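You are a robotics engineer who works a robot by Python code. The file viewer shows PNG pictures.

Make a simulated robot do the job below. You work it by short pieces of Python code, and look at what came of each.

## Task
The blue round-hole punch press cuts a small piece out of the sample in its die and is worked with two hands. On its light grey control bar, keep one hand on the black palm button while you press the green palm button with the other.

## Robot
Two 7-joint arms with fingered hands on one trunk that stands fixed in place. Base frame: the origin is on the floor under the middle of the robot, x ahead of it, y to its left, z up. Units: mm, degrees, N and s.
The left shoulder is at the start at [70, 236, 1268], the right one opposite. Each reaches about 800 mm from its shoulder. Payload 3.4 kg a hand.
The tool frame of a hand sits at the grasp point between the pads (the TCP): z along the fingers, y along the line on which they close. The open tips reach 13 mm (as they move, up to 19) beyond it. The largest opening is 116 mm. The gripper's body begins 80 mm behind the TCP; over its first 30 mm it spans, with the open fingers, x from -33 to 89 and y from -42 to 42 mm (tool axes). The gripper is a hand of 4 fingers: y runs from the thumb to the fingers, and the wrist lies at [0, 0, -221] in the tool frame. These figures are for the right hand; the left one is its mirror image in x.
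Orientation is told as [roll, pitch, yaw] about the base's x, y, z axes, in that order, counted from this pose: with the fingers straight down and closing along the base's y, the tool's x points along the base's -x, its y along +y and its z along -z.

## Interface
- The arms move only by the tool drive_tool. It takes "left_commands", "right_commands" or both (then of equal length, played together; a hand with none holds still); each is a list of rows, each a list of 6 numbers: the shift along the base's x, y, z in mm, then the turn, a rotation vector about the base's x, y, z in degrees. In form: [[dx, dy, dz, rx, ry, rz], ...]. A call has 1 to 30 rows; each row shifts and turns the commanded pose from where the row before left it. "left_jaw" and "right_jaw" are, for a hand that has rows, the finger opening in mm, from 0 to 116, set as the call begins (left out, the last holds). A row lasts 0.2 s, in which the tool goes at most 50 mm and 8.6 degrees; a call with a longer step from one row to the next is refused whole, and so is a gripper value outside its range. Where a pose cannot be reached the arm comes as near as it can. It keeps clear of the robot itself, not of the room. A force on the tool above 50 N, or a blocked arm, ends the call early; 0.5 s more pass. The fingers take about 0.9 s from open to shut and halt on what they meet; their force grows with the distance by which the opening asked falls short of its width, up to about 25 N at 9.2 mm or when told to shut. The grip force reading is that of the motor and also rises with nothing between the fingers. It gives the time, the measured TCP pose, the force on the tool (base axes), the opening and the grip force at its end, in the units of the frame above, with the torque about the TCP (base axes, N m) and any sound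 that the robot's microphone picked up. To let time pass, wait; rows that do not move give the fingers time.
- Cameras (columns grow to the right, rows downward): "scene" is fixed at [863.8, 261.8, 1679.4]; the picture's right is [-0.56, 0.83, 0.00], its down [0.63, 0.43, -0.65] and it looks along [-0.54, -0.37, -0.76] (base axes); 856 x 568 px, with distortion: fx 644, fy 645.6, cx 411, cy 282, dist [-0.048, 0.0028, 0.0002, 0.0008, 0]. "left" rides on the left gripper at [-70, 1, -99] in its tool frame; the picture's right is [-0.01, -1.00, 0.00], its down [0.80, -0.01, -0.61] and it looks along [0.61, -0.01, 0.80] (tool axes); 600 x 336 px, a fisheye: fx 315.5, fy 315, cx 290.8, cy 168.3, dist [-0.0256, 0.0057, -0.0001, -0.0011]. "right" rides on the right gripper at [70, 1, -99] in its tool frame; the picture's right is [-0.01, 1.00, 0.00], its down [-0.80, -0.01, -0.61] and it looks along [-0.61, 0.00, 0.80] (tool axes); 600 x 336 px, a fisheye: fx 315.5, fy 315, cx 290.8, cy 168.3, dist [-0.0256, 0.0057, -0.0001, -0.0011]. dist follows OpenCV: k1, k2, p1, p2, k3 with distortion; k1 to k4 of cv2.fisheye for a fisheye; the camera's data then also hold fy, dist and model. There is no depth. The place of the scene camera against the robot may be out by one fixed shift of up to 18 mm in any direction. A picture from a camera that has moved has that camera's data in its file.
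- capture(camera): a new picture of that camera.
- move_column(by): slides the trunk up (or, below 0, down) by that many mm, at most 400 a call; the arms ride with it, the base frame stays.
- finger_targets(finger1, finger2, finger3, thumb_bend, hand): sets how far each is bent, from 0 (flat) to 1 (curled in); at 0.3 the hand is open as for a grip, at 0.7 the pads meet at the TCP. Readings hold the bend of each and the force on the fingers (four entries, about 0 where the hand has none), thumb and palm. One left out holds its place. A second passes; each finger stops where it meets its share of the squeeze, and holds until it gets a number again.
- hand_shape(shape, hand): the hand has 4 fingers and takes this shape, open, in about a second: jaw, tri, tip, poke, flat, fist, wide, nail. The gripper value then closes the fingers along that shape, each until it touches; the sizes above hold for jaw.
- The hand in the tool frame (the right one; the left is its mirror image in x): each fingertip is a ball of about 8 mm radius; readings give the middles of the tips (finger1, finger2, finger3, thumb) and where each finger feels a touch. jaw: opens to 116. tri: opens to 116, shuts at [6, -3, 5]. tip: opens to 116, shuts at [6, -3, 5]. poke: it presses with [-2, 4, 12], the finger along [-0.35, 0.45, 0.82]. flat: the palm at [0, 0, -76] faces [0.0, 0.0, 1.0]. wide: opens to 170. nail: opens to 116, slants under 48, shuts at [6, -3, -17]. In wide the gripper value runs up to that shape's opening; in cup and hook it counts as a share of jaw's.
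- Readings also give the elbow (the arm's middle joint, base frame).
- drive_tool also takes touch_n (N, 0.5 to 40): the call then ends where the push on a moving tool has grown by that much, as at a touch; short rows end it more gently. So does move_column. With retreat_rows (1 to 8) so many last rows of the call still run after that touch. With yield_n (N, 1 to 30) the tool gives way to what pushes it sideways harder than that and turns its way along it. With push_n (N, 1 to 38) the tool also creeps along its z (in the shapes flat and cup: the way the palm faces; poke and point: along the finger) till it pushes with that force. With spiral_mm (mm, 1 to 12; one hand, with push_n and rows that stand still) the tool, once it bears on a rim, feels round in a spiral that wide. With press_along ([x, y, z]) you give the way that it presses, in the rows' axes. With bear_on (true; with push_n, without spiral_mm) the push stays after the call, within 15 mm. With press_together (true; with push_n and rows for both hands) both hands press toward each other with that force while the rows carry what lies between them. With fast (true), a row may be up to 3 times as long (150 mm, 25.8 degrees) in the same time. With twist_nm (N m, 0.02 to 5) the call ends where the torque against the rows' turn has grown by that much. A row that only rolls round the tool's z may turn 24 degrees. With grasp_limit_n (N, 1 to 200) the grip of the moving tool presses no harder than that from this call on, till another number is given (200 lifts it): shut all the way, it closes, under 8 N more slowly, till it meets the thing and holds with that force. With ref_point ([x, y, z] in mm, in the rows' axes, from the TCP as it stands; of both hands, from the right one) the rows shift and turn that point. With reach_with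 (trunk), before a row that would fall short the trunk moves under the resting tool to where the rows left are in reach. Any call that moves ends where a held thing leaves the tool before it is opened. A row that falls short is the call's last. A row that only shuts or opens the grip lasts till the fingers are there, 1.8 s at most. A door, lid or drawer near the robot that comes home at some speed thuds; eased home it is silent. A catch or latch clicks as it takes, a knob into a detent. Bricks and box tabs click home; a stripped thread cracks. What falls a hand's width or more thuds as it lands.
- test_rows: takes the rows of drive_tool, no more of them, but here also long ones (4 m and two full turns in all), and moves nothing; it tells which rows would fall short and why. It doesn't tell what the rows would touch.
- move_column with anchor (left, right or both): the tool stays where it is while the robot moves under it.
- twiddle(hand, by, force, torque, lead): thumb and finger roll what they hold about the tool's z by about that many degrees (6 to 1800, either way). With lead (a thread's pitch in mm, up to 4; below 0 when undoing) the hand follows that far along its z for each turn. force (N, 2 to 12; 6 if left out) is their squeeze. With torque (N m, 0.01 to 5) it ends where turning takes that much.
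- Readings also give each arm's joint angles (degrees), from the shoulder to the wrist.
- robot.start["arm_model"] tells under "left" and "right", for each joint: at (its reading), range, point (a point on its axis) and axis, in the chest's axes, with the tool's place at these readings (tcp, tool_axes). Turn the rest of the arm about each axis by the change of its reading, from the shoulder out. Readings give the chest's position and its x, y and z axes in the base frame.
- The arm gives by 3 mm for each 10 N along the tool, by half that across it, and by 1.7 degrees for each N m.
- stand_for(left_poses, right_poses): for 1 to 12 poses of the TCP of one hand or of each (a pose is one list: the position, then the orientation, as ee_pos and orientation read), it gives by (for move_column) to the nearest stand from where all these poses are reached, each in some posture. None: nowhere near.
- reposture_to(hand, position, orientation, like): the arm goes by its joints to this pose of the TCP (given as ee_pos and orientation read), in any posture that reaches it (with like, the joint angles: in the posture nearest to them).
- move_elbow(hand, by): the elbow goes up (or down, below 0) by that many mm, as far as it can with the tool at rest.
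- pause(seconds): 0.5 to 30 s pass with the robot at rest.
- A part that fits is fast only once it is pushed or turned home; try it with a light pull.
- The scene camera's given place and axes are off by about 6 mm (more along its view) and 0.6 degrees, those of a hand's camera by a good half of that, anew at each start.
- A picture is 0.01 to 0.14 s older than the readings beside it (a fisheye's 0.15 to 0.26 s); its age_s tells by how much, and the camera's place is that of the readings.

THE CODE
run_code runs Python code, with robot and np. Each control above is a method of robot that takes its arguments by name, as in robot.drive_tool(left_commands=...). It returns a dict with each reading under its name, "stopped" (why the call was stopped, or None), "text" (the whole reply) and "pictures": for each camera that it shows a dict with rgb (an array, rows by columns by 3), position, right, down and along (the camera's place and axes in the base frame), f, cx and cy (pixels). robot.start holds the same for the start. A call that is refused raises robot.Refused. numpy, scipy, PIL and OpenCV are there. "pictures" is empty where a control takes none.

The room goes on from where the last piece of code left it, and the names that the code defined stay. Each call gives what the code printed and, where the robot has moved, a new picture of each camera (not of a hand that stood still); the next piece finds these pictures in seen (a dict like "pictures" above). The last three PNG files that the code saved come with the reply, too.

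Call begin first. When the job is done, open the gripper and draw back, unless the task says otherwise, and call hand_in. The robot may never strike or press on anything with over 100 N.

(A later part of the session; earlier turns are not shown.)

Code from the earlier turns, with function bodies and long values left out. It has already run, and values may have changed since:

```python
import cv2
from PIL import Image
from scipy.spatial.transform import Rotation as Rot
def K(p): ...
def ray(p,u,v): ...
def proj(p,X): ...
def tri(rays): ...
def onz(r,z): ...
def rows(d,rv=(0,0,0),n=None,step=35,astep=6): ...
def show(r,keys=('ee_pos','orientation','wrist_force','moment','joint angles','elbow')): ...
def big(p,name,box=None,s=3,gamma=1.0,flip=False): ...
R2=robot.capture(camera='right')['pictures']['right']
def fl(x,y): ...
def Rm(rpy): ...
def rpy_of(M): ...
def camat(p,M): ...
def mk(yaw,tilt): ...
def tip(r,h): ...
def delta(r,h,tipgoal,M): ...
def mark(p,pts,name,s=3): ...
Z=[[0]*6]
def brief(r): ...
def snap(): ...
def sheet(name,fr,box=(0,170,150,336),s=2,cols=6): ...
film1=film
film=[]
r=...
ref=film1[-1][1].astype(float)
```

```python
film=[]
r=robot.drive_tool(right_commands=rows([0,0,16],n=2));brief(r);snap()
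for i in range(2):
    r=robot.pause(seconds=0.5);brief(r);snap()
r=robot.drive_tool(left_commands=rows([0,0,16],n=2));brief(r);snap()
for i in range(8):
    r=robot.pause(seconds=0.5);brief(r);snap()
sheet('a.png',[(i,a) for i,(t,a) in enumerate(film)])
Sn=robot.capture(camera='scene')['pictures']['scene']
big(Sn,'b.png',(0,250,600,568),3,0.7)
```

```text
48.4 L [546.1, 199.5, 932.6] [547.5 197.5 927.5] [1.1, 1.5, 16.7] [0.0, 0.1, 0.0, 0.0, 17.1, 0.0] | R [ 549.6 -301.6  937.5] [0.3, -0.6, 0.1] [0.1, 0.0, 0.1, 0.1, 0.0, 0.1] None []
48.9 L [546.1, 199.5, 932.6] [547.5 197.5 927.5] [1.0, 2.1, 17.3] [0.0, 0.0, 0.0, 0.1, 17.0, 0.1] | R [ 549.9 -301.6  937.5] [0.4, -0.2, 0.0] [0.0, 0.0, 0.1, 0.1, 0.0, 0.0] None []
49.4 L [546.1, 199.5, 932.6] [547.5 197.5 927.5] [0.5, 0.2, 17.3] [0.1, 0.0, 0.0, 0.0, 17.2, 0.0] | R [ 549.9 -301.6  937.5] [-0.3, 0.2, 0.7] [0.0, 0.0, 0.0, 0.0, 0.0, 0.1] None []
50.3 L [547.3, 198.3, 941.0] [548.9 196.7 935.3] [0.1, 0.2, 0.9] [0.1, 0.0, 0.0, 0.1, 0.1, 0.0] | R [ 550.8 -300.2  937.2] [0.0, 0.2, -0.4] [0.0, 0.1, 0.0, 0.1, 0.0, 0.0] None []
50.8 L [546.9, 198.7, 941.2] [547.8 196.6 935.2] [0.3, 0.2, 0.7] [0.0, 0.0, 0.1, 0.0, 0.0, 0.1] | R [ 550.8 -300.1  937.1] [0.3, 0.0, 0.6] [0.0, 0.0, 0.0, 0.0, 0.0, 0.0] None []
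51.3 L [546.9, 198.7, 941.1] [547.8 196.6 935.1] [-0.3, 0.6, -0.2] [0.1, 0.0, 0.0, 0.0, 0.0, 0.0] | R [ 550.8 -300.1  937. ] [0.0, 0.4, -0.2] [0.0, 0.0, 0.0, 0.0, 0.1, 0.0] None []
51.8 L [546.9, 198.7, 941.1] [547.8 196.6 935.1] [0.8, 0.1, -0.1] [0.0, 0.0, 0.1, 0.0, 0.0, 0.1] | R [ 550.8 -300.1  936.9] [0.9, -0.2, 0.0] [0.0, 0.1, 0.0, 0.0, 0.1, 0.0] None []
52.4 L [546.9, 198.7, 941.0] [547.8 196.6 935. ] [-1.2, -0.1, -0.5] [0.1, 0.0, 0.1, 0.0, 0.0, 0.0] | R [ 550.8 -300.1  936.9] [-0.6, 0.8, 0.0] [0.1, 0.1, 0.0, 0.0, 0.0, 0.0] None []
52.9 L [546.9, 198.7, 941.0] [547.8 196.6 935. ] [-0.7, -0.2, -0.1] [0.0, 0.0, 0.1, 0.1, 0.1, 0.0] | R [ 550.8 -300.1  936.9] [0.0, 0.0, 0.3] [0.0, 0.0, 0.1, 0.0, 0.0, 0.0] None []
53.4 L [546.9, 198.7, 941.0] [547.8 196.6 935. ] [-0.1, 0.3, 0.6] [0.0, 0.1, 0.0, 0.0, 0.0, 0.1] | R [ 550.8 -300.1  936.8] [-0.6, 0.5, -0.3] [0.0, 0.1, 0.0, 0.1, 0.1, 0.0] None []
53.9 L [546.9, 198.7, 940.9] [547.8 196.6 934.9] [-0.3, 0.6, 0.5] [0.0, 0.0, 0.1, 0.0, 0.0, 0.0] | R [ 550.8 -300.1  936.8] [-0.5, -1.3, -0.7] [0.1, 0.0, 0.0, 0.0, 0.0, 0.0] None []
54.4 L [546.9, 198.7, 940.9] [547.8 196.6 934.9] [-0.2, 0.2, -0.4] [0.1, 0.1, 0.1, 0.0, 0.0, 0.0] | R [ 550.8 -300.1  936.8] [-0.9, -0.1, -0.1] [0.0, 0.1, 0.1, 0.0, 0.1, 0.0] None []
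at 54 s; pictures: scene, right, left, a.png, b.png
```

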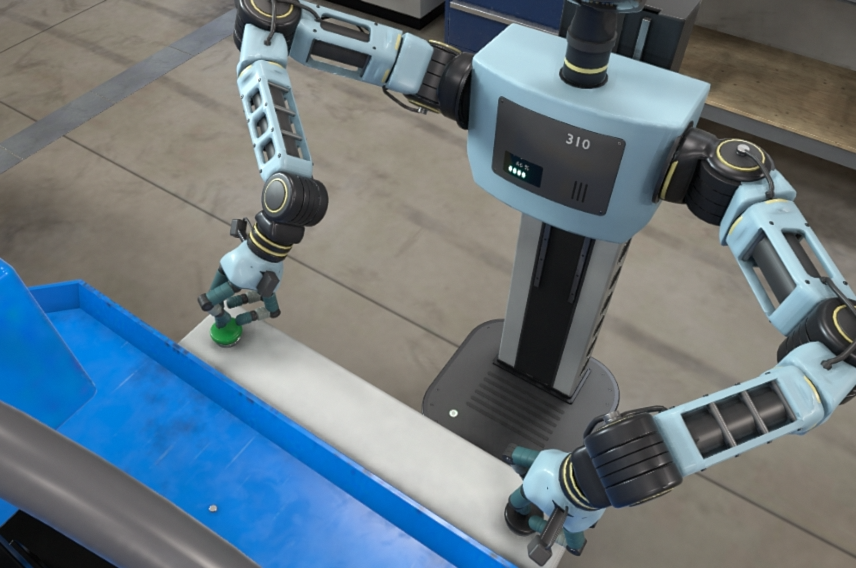

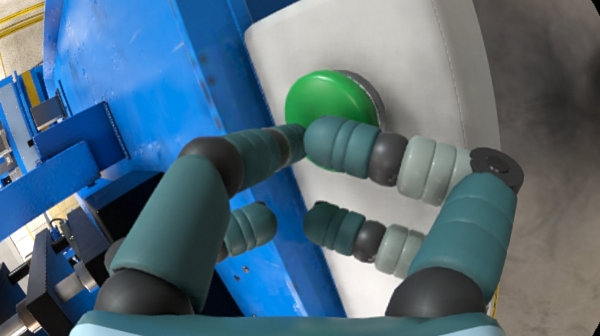

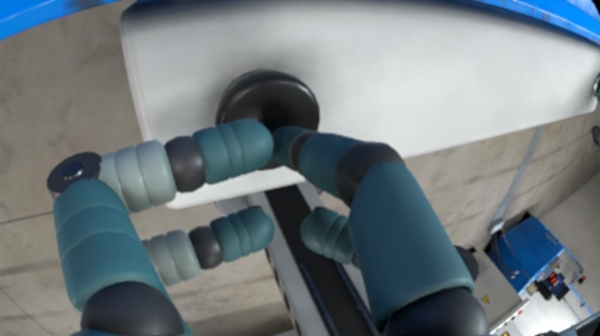

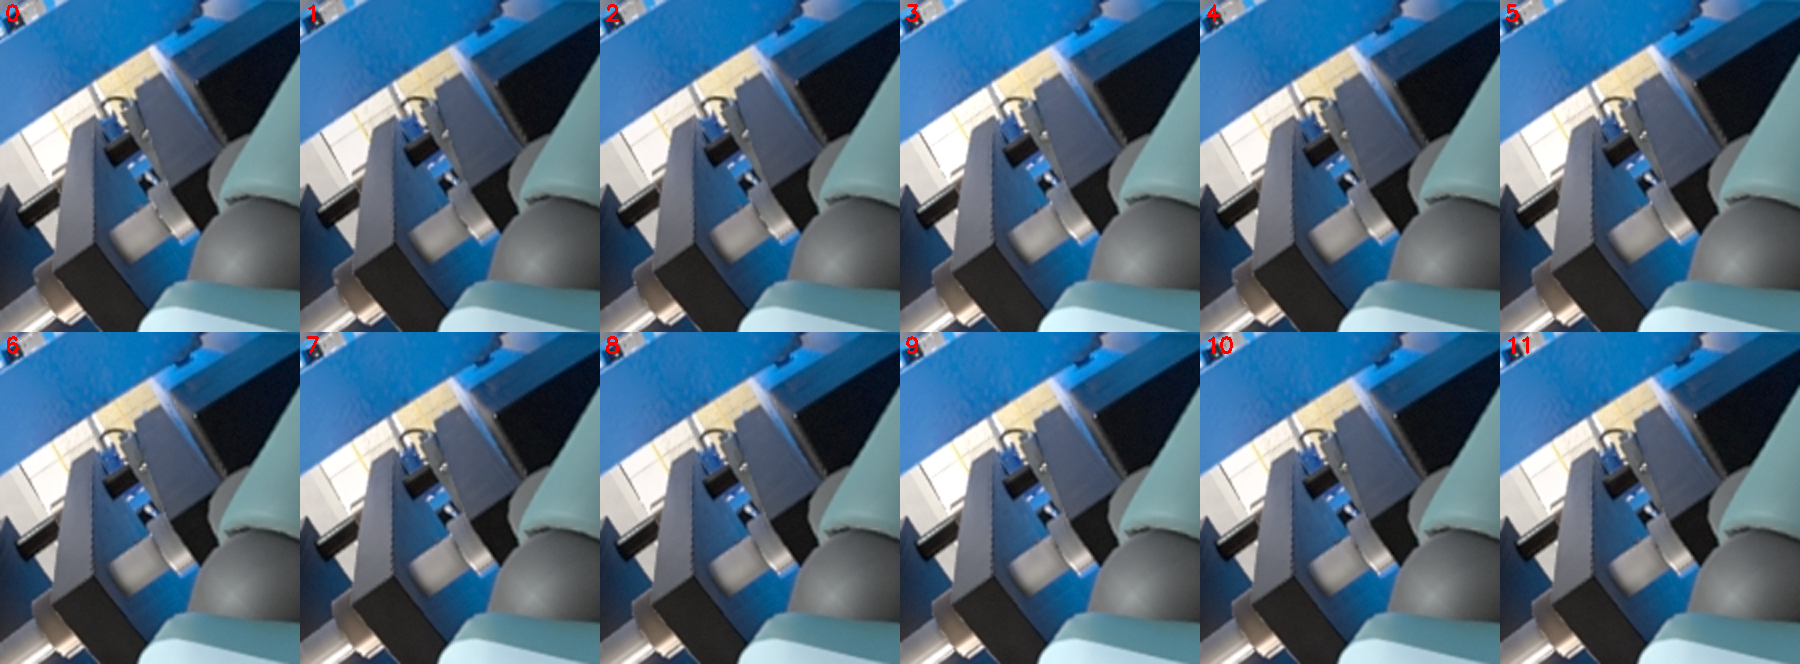

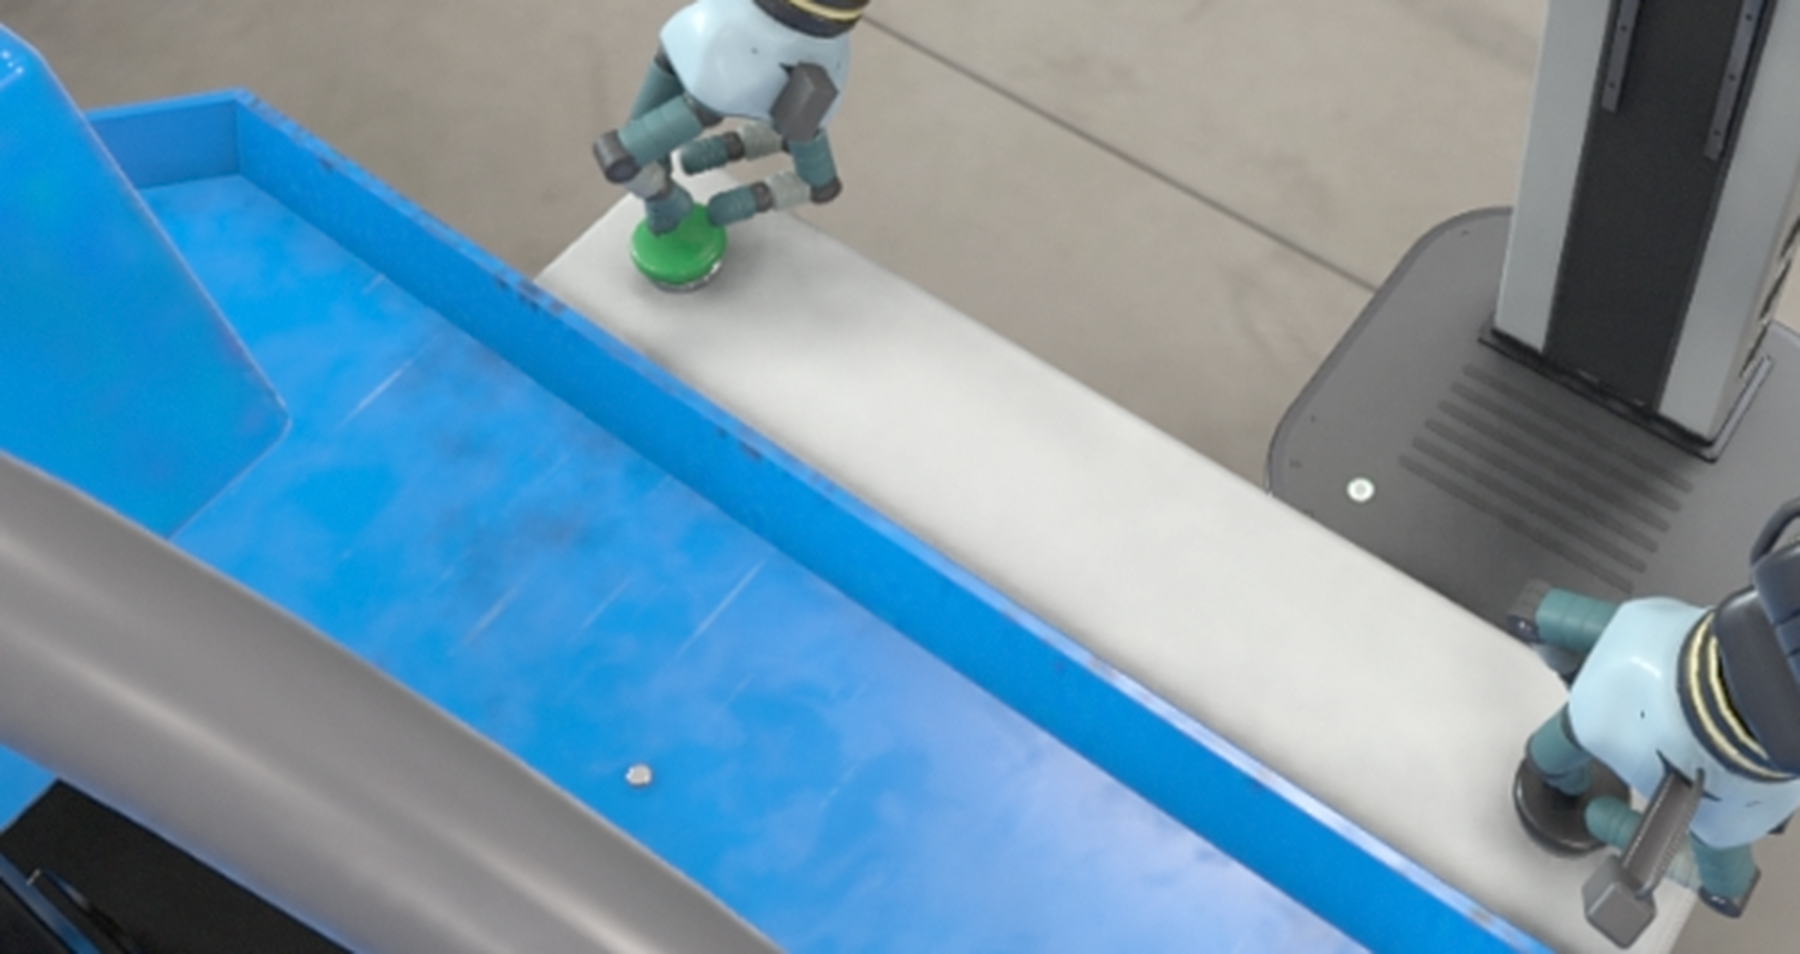

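```python
film=[]
snap()
r=robot.drive_tool(left_commands=[[0,0.5,-9,0,0,0],[0,0.5,-4,0,0,0],[0,0,0,0,0,0]],right_commands=[[-1.5,-0.5,-4,0,0,0],[0,0,-8.5,0,0,0],[0,0,-4,0,0,0]]);snap();brief(r)
for i in range(3): snap()
for i in range(13):
    r=robot.pause(seconds=0.5);snap();brief(r)
sheet('a.png',[(i,a) for i,(t,a) in enumerate(film)])
```

```text
55.5 L [546.5, 200.4, 933.6] [547.5 197.  929.2] [1.4, -0.6, 10.0] [0.0, 0.0, 0.1, 0.0, 10.1, 0.0] | R [ 548.9 -301.4  926.5] [-1.5, 0.7, 6.2] [0.1, 0.1, 0.0, 0.0, 7.8, 0.1] None ['heard: click, click']
56.5 L [547.1, 200.4, 932.4] [548.2 198.2 926.8] [1.9, -0.8, 8.7] [0.1, 0.1, 0.1, 0.0, 8.7, 0.0] | R [ 548.2 -301.   925.8] [-3.7, -1.5, 11.5] [0.0, 0.0, 0.0, 0.0, 11.3, 0.0] None []
57.0 L [547.1, 200.1, 932.6] [548.2 197.9 927. ] [2.5, -2.9, 10.5] [0.0, 0.0, 0.1, 0.0, 10.4, 0.0] | R [ 547.7 -301.   926. ] [-0.1, -0.5, 6.2] [0.0, 0.0, 0.1, 0.0, 6.6, 0.0] None []
57.5 L [547.1, 200.2, 932.6] [548.2 198.  927. ] [0.5, -2.0, 10.8] [0.1, 0.0, 0.0, 0.0, 9.2, 0.0] | R [ 548.5 -301.   925.9] [-7.8, -0.3, 17.8] [0.0, 0.1, 0.1, 0.0, 9.7, 0.0] None []
58.1 L [546.9, 199.9, 932.5] [548.  197.7 926.9] [-0.2, -2.9, 8.6] [0.0, 0.1, 0.1, 0.0, 9.3, 0.0] | R [ 548.7 -300.9  925.7] [-1.2, 0.2, 10.6] [0.0, 0.0, 0.1, 0.0, 10.3, 0.1] None []
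58.6 L [546.9, 200.0, 932.5] [548.  197.8 926.9] [0.4, -2.8, 9.9] [0.0, 0.0, 0.0, 0.0, 10.2, 0.1] | R [ 548.5 -300.9  925.9] [2.3, 0.2, 7.1] [0.1, 0.1, 0.1, 0.0, 6.0, 0.0] None []
59.1 L [546.8, 200.0, 932.6] [547.9 197.8 927. ] [1.0, -2.6, 9.5] [0.0, 0.0, 0.1, 0.0, 8.9, 0.0] | R [ 549.3 -300.8  925.1] [-1.9, -1.0, 11.6] [0.1, 0.0, 0.1, 0.0, 11.3, 0.0] None []
59.6 L [546.9, 200.2, 932.7] [547.4 199.2 926.6] [2.3, -1.3, 9.4] [0.1, 0.0, 0.0, 0.1, 10.3, 0.0] | R [ 549.3 -301.8  925.1] [-0.9, -1.1, 8.7] [0.1, 0.0, 0.0, 0.0, 10.5, 0.1] None []
60.1 L [547.0, 200.4, 932.8] [548.3 199.  927.3] [1.4, -1.5, 11.4] [0.0, 0.0, 0.0, 0.1, 10.8, 0.0] | R [ 549.8 -301.7  924.9] [2.1, -1.3, 5.8] [0.1, 0.0, 0.0, 0.0, 5.8, 0.0] None []
60.6 L [546.6, 200.3, 932.3] [547.9 198.9 926.8] [-1.0, -3.2, 8.4] [0.1, 0.0, 0.1, 0.0, 8.2, 0.1] | R [ 549.8 -301.7  924.9] [-0.3, 0.5, 10.7] [0.0, 0.0, 0.0, 0.0, 9.9, 0.0] None []
61.1 L [546.8, 200.5, 932.4] [547.7 199.  928. ] [-1.2, -2.8, 9.0] [0.0, 0.0, 0.0, 0.1, 8.9, 0.1] | R [ 549.5 -301.7  924.9] [-0.1, -1.0, 5.9] [0.0, 0.0, 0.1, 0.0, 8.9, 0.0] None []
61.6 L [547.2, 200.6, 932.9] [547.5 199.8 926.7] [0.4, -0.9, 14.8] [0.0, 0.0, 0.0, 0.1, 9.9, 0.0] | R [ 549.5 -301.9  925.1] [-12.7, 0.4, 26.1] [0.0, 0.1, 0.0, 0.0, 6.3, 0.1] None []
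62.1 L [547.1, 200.8, 932.7] [547.4 200.  926.5] [0.5, -1.7, 8.2] [0.0, 0.0, 0.1, 0.0, 8.4, 0.0] | R [ 549.3 -302.   925.2] [-2.5, -0.3, 11.2] [0.0, 0.1, 0.0, 0.1, 11.3, 0.0] None []
62.6 L [546.4, 200.2, 934.0] [547.4 198.  927.5] [-0.3, -2.3, 9.5] [0.1, 0.0, 0.0, 0.0, 9.7, 0.0] | R [ 548.7 -300.   924.3] [-0.1, -0.1, 5.5] [0.0, 0.1, 0.0, 0.0, 6.1, 0.0] None []
at 63 s; pictures: scene, right, left, a.png
```

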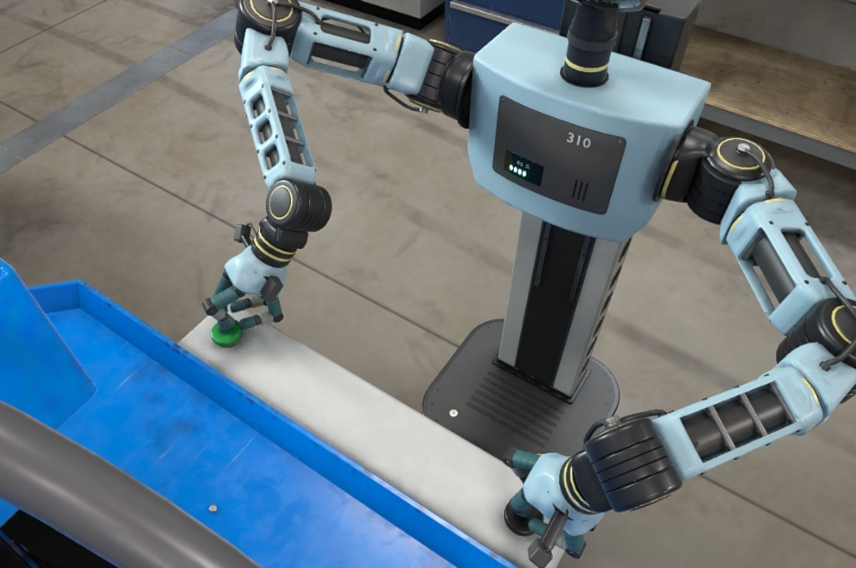

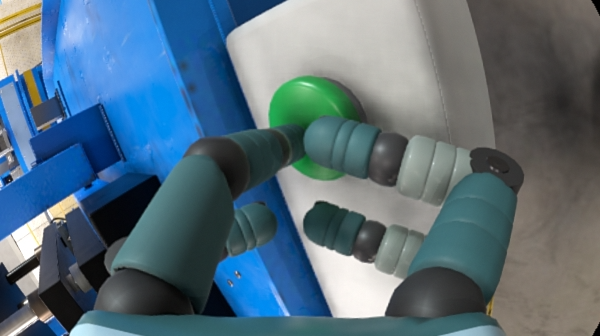

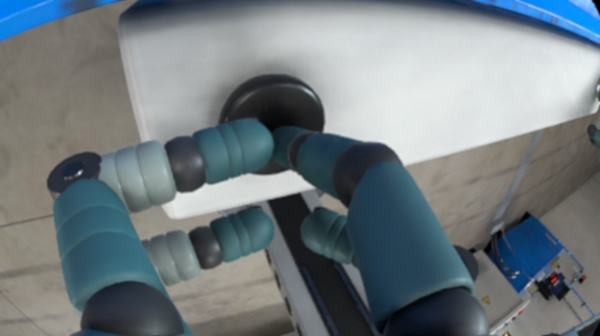

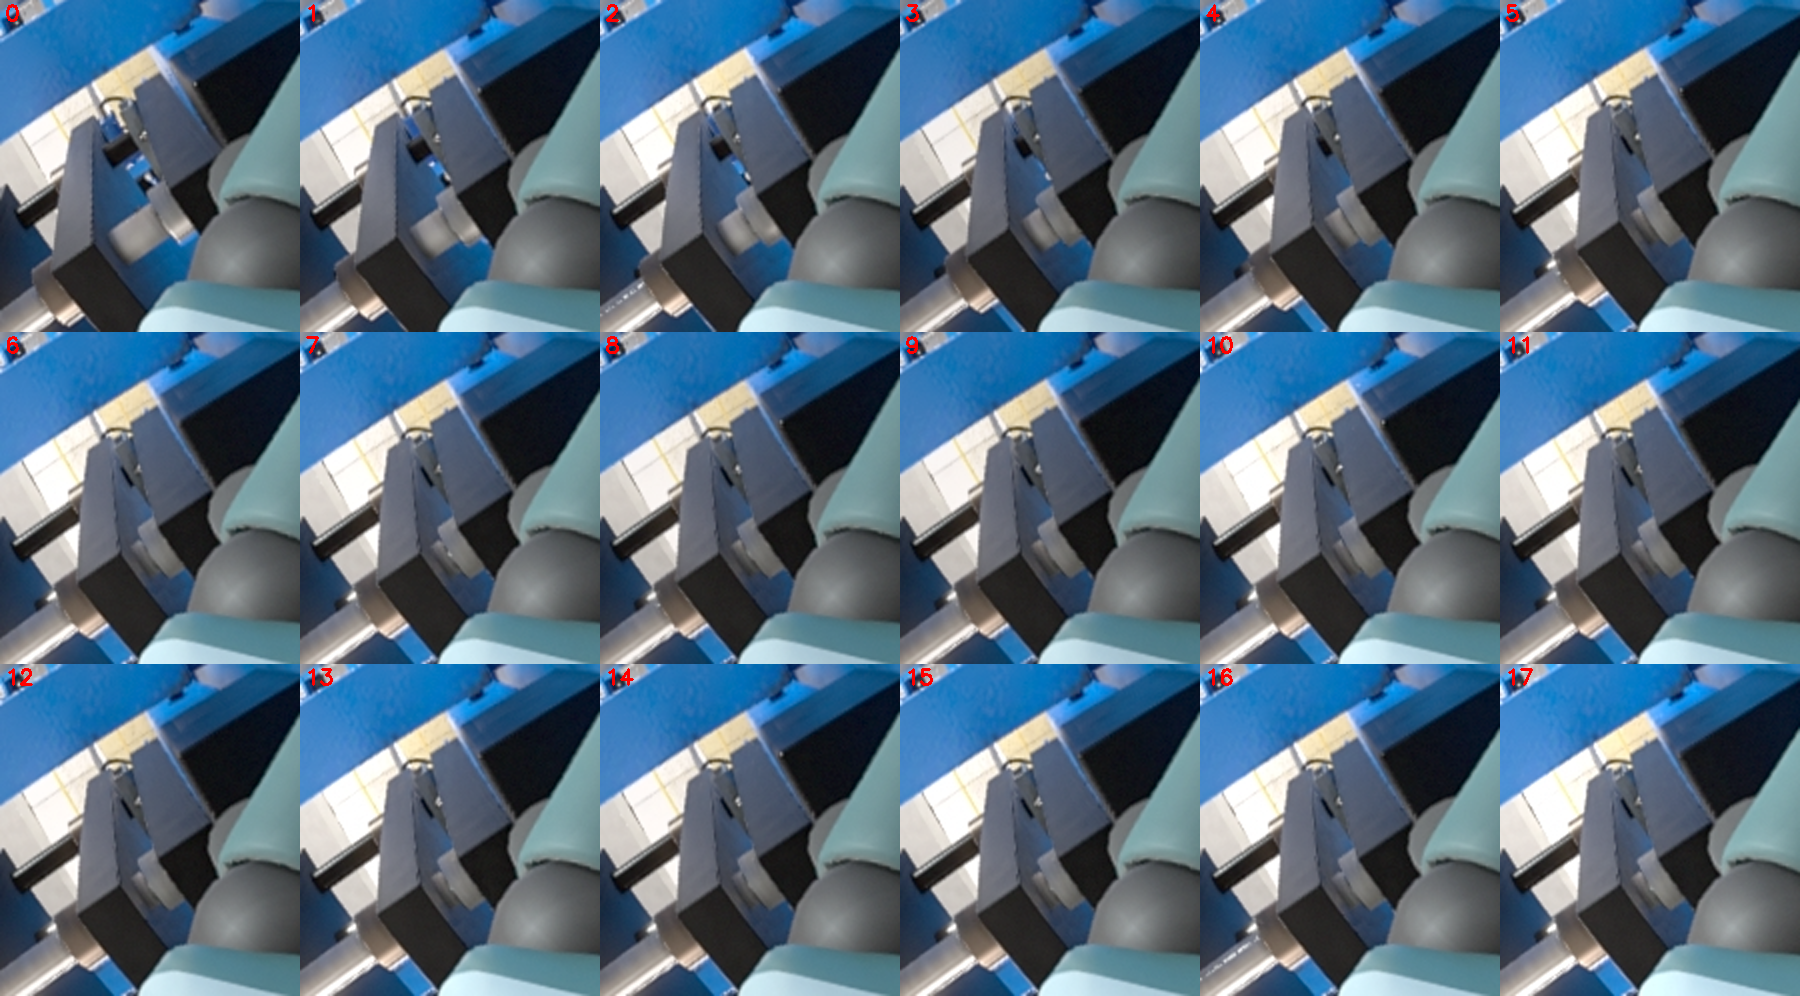

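```python
film=[]
snap()
r=robot.drive_tool(right_commands=rows([0,0,24],n=2)+rows([0,0,20],n=2),left_commands=Z*2+rows([0,0,40],n=2));snap();brief(r)
for i in range(7):
    r=robot.pause(seconds=0.5);snap();brief(r)
sheet('a.png',[(i,a) for i,(t,a) in enumerate(film)])
```

```text
64.8 L [546.4, 200.6, 968.0] [547.6 199.7 961.4] [-0.5, -1.0, 0.3] [0.1, 0.0, 0.0, 0.0, 0.0, 0.1] | R [ 548.3 -302.7  965. ] [1.2, 0.5, 0.1] [0.0, 0.0, 0.0, 0.1, 0.0, 0.0] None []
65.3 L [546.4, 200.6, 967.9] [547.6 199.7 961.3] [-0.4, -0.4, -0.5] [0.0, 0.1, 0.1, 0.1, 0.1, 0.1] | R [ 548.3 -302.7  964.9] [0.1, 0.9, 0.0] [0.1, 0.0, 0.0, 0.0, 0.0, 0.1] None []
65.8 L [546.4, 200.6, 967.8] [547.6 199.7 961.2] [0.1, 0.1, -0.3] [0.1, 0.0, 0.1, 0.0, 0.0, 0.0] | R [ 548.3 -302.7  964.9] [-0.6, 0.4, 0.2] [0.0, 0.0, 0.0, 0.0, 0.0, 0.0] None []
66.3 L [546.4, 200.6, 967.8] [547.6 199.7 961.2] [0.2, 0.6, -0.6] [0.1, 0.0, 0.0, 0.0, 0.0, 0.1] | R [ 548.3 -302.7  964.8] [0.2, 0.1, 0.1] [0.0, 0.0, 0.0, 0.1, 0.1, 0.1] None []
66.8 L [546.4, 200.6, 967.8] [547.6 199.7 961.2] [-0.5, -0.6, 0.8] [0.1, 0.0, 0.0, 0.0, 0.0, 0.0] | R [ 548.3 -302.7  964.8] [0.0, -0.8, 0.6] [0.0, 0.0, 0.1, 0.1, 0.1, 0.1] None []
67.3 L [546.4, 200.6, 967.8] [547.6 199.7 961.2] [-0.5, -0.5, 1.3] [0.0, 0.0, 0.0, 0.0, 0.1, 0.0] | R [ 548.3 -302.7  964.8] [0.0, 0.7, -0.7] [0.0, 0.0, 0.1, 0.1, 0.1, 0.0] None []
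67.9 L [546.4, 200.6, 967.8] [547.6 199.7 961.2] [0.2, 0.4, 0.2] [0.0, 0.0, 0.0, 0.1, 0.1, 0.0] | R [ 548.3 -302.7  964.8] [-0.5, -0.8, 0.9] [0.0, 0.0, 0.1, 0.1, 0.0, 0.1] None []
68.4 L [546.4, 200.6, 967.8] [547.6 199.7 961.2] [-0.5, -0.3, -0.7] [0.0, 0.0, 0.1, 0.0, 0.0, 0.0] | R [ 548.3 -302.7  964.8] [-0.1, -0.9, 0.3] [0.0, 0.0, 0.1, 0.1, 0.0, 0.0] None []
at 68 s; pictures: scene, right, left, a.png
```

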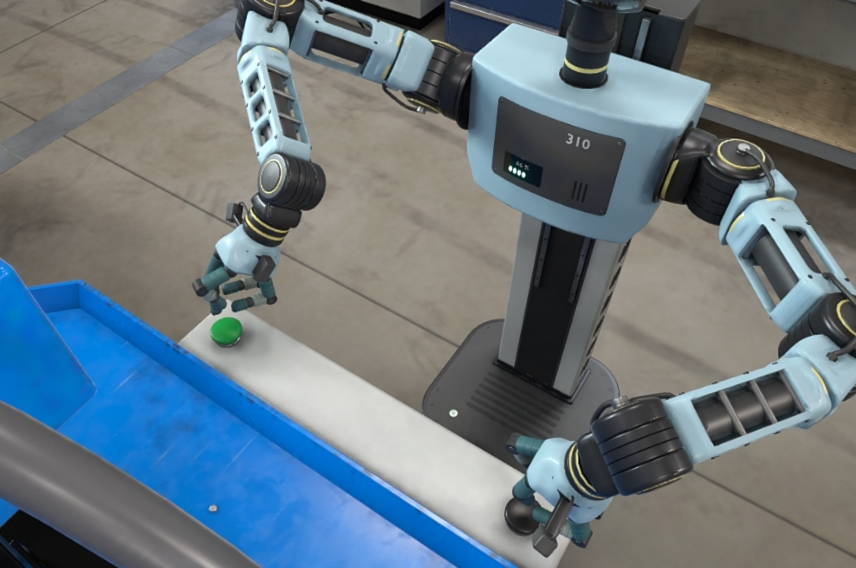

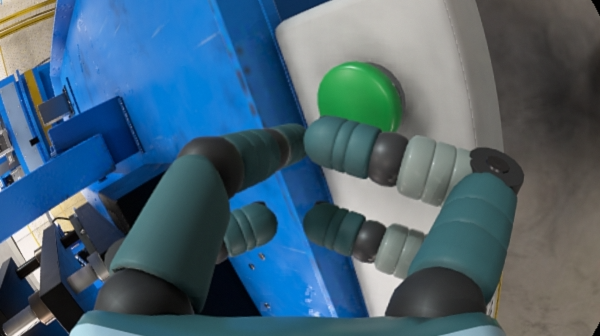

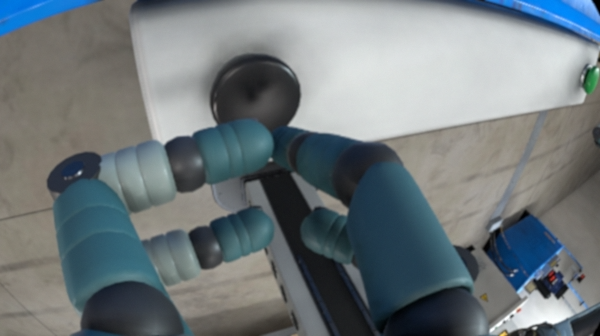

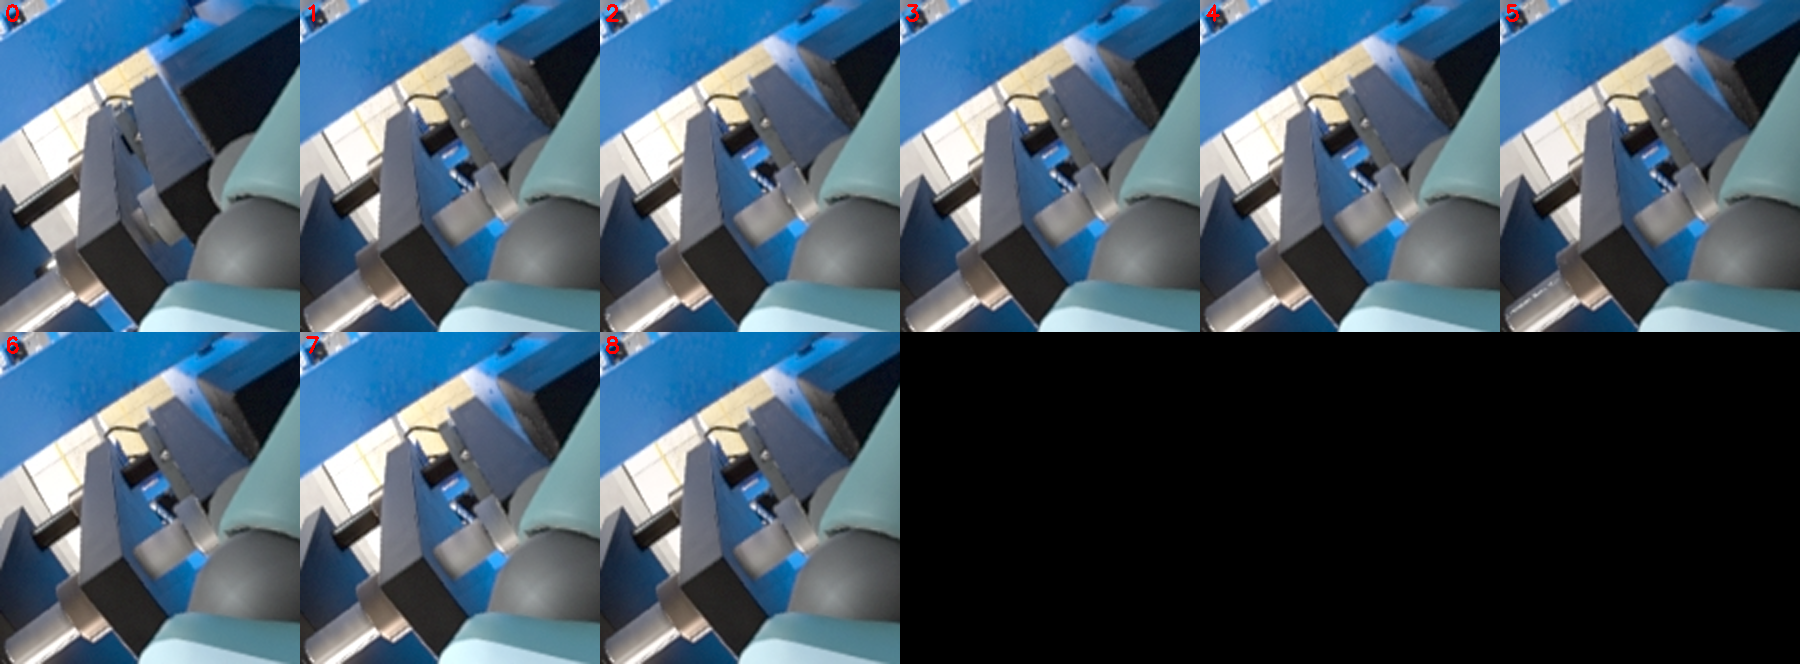

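```python
def dpose(r,h,p,M): return np.array(p)-np.array(r[h+'_ee_pos']),Rot.from_matrix(M@Rm(r[h+'_orientation']).T).as_rotvec(degrees=True)
r=robot.drive_tool(left_commands=rows([0,0,80],n=4),right_commands=rows([0,0,80],n=4))
dl,vl=dpose(r,'left',[420,200,1075],Rm([0,0,0]));dr,vr=dpose(r,'right',[400,-230,1091],Rm([0,0,0]))
ll=rows(dl,vl,n=16);rr=rows(dr,vr,n=16)
t=robot.test_rows(left_commands=ll,right_commands=rr)['text'];print(t)
if t.startswith('every'):
    r=robot.drive_tool(left_commands=ll,right_commands=rr)
    robot.hand_shape(shape='jaw',hand='left');r=robot.hand_shape(shape='jaw',hand='right')
    show(r,('ee_pos','orientation','opening','wrist_force','joint angles'))
    dr,vr=dpose(r,'right',[385,-175,1091.6],Rm([0,-35,0]))
    print(robot.test_rows(right_commands=rows(dr,vr))['text'])
```

```text
every row is in reach
left fingertips at the last pose, as now bent (base frame): [[439.0, 212.0, 1095.0], [401.0, 213.0, 1095.0], [401.0, 187.0, 1095.0], [421.0, 201.0, 1068.0]]
right fingertips at the last pose, as now bent (base frame): [[381.0, -219.0, 1113.0], [419.0, -218.0, 1113.0], [419.0, -244.0, 1113.0], [399.0, -230.0, 1086.0]]
stopped: None t 75.3
left {'ee_pos': [420.1, 200.1, 1073.7], 'orientation': [0.0, -0.1, 0.0], 'opening': 115.4, 'wrist_force': [0.5, 0.0, -0.4], 'joint angles': [112.3, 51.3, -84.0, 106.3, -69.3, 107.8, -30.9]}
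right {'ee_pos': [400.8, -230.5, 1091.1], 'orientation': [-0.2, 0.1, -0.1], 'opening': 111.3, 'wrist_force': [0.8, 0.9, 0.2], 'joint angles': [-30.7, 127.9, 56.0, 108.9, -53.8, 95.4, 137.9]}
every row is in reach
right fingertips at the last pose, as now bent (base frame): [[372.0, -114.0, 1078.0], [403.0, -114.0, 1099.0], [403.0, -238.0, 1099.0], [373.0, -241.0, 1078.0]]
at 75 s; pictures: scene, right, left
```

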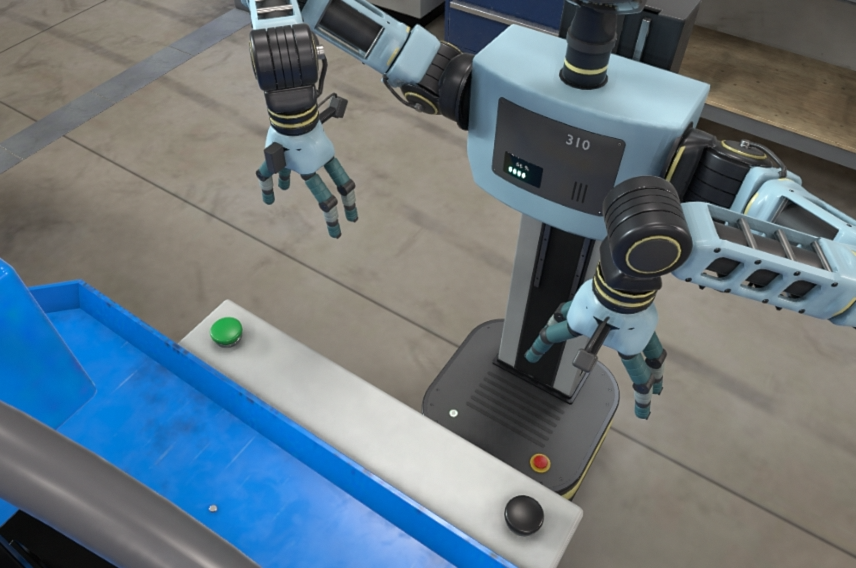

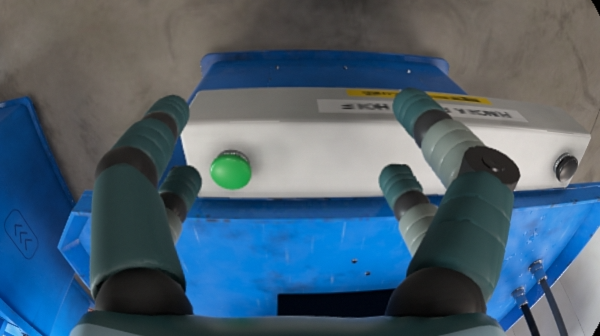

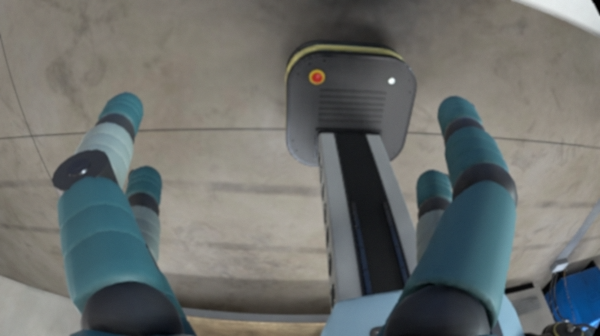

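```python
r=robot.drive_tool(right_commands=rows(dr,vr)+Z*3,right_jaw=116);show(r,('ee_pos','orientation','opening','wrist_force'))
R9=robot.capture(camera='right')['pictures']['right']
big(R9,'a.png',None,3,0.6,True)
big(R2,'t1.png',(260,200,400,300),6,0.6,True);big(R9,'t2.png',(260,200,400,300),6,0.6,True)
Image.fromarray(np.hstack([np.array(Image.open('t1.png')),np.array(Image.open('t2.png'))])).save('b.png')
import os;os.remove('t1.png');os.remove('t2.png')
```

```text
stopped: None t 77.3
left {'ee_pos': [420.2, 200.1, 1073.6], 'orientation': [0.0, -0.1, 0.0], 'opening': 115.4, 'wrist_force': [-0.2, -0.3, -0.1]}
right {'ee_pos': [384.4, -175.9, 1093.7], 'orientation': [0.2, -35.2, 0.1], 'opening': 113.6, 'wrist_force': [0.4, -0.5, -0.3]}
at 77 s; pictures: scene, right, a.png, b.png
```

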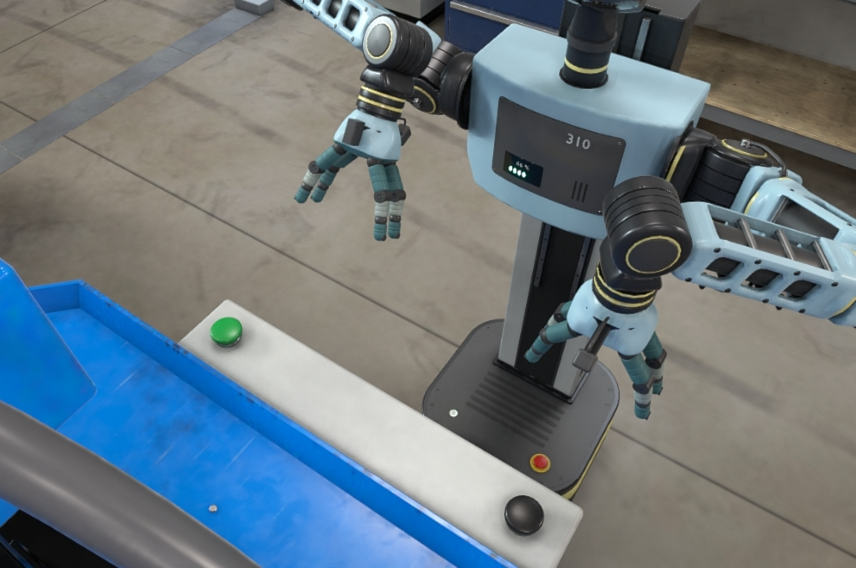

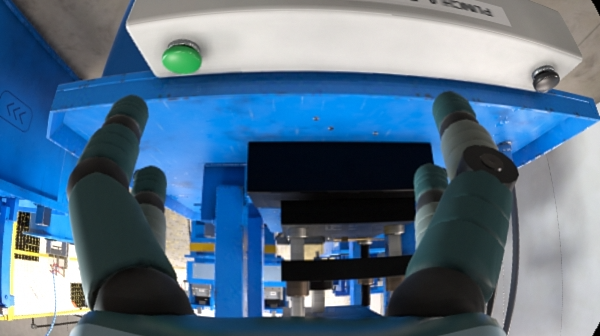

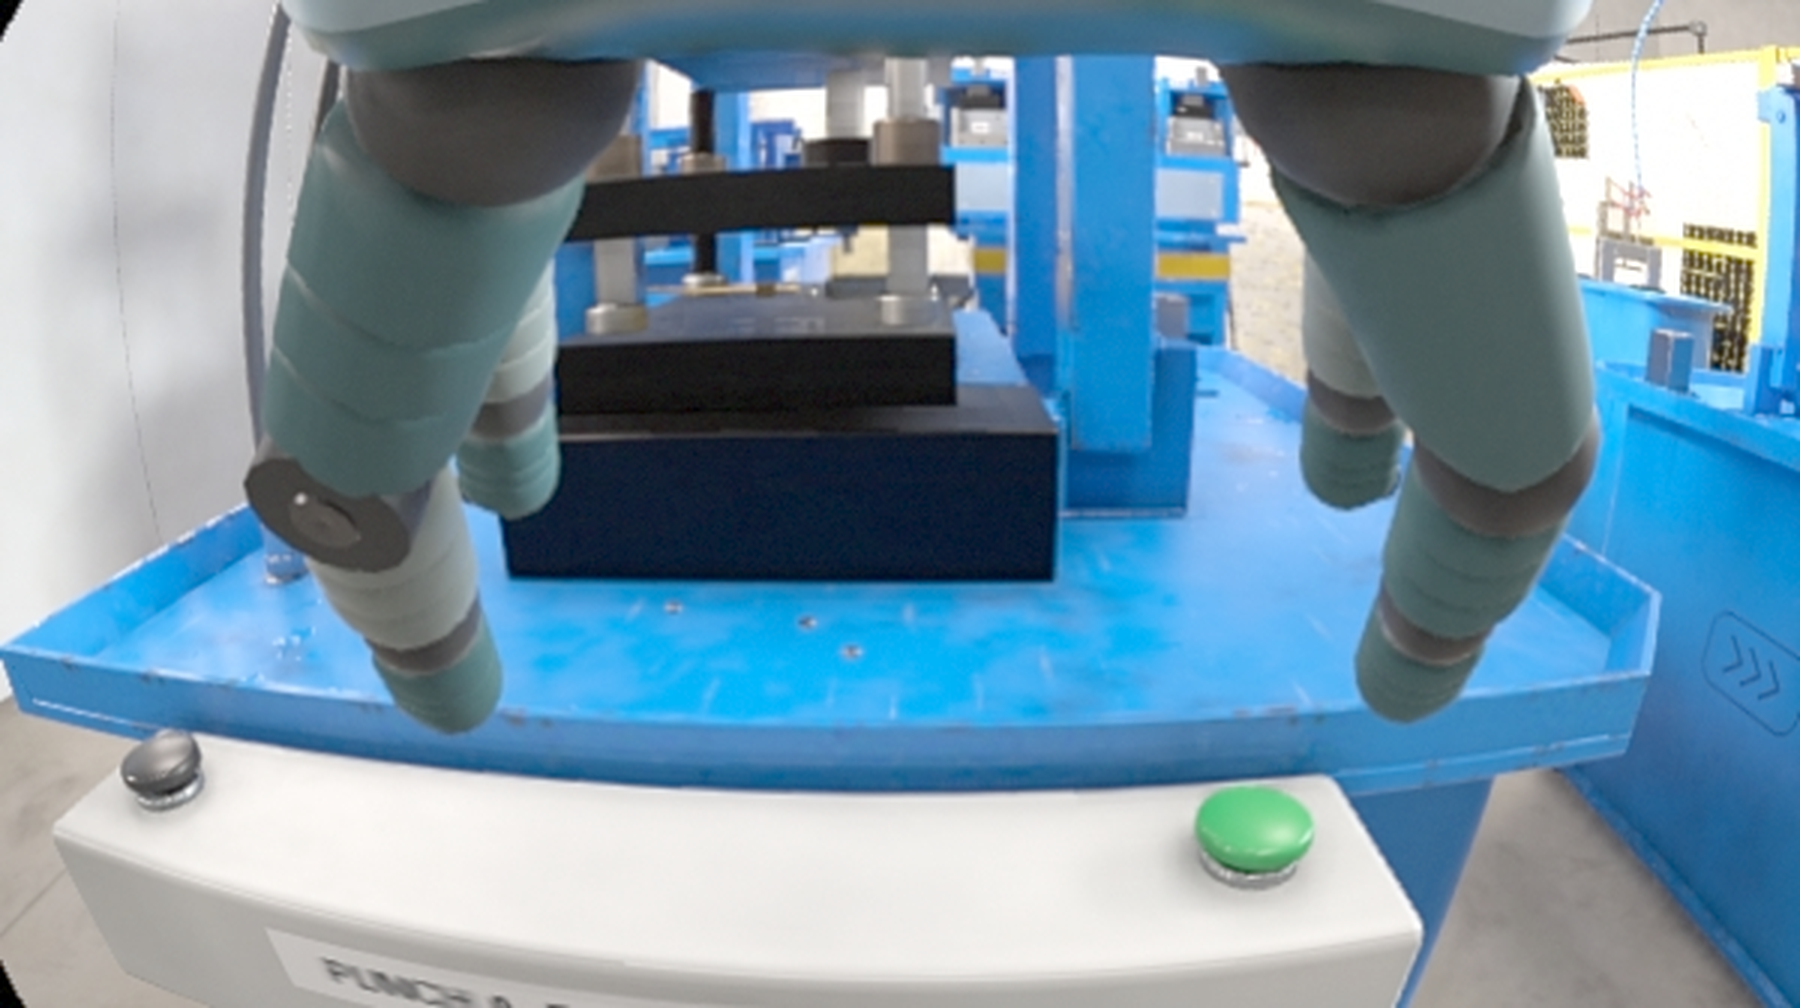

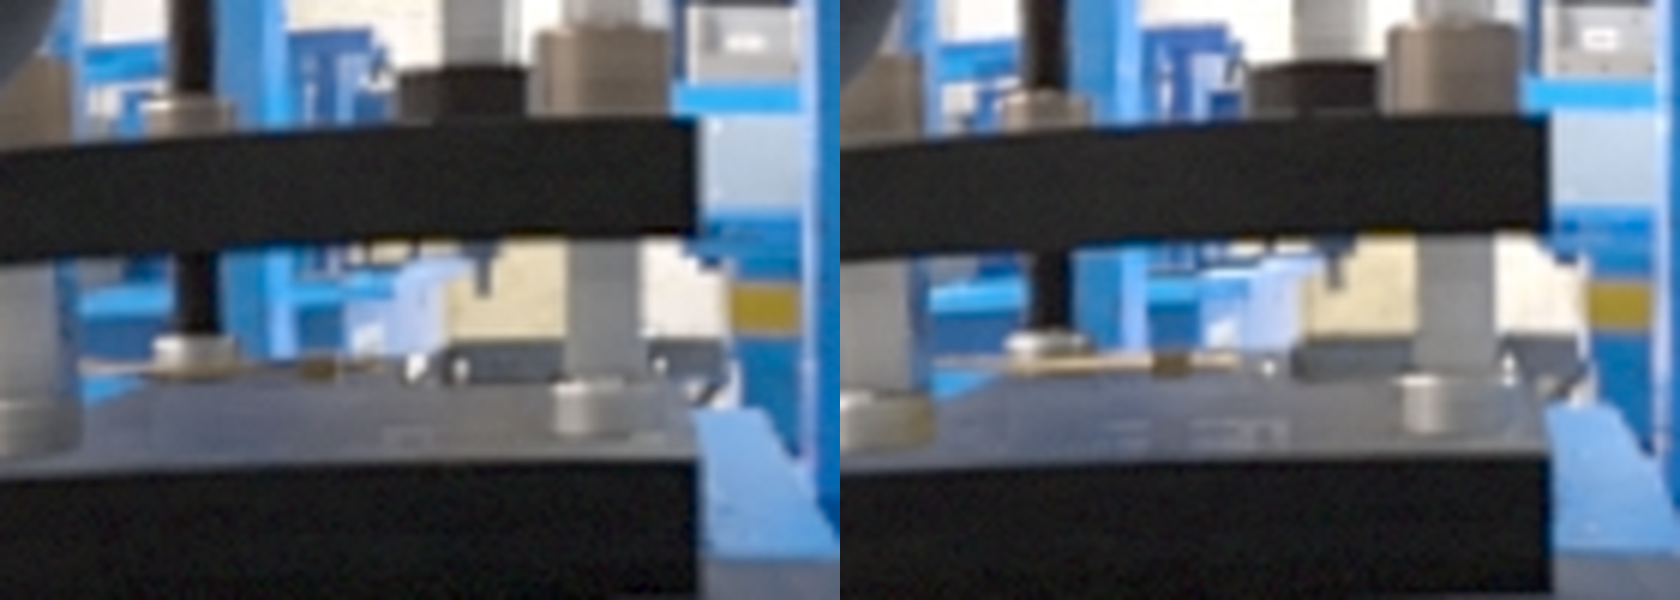

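Request:
hand_in()

```text
Handed in.
```

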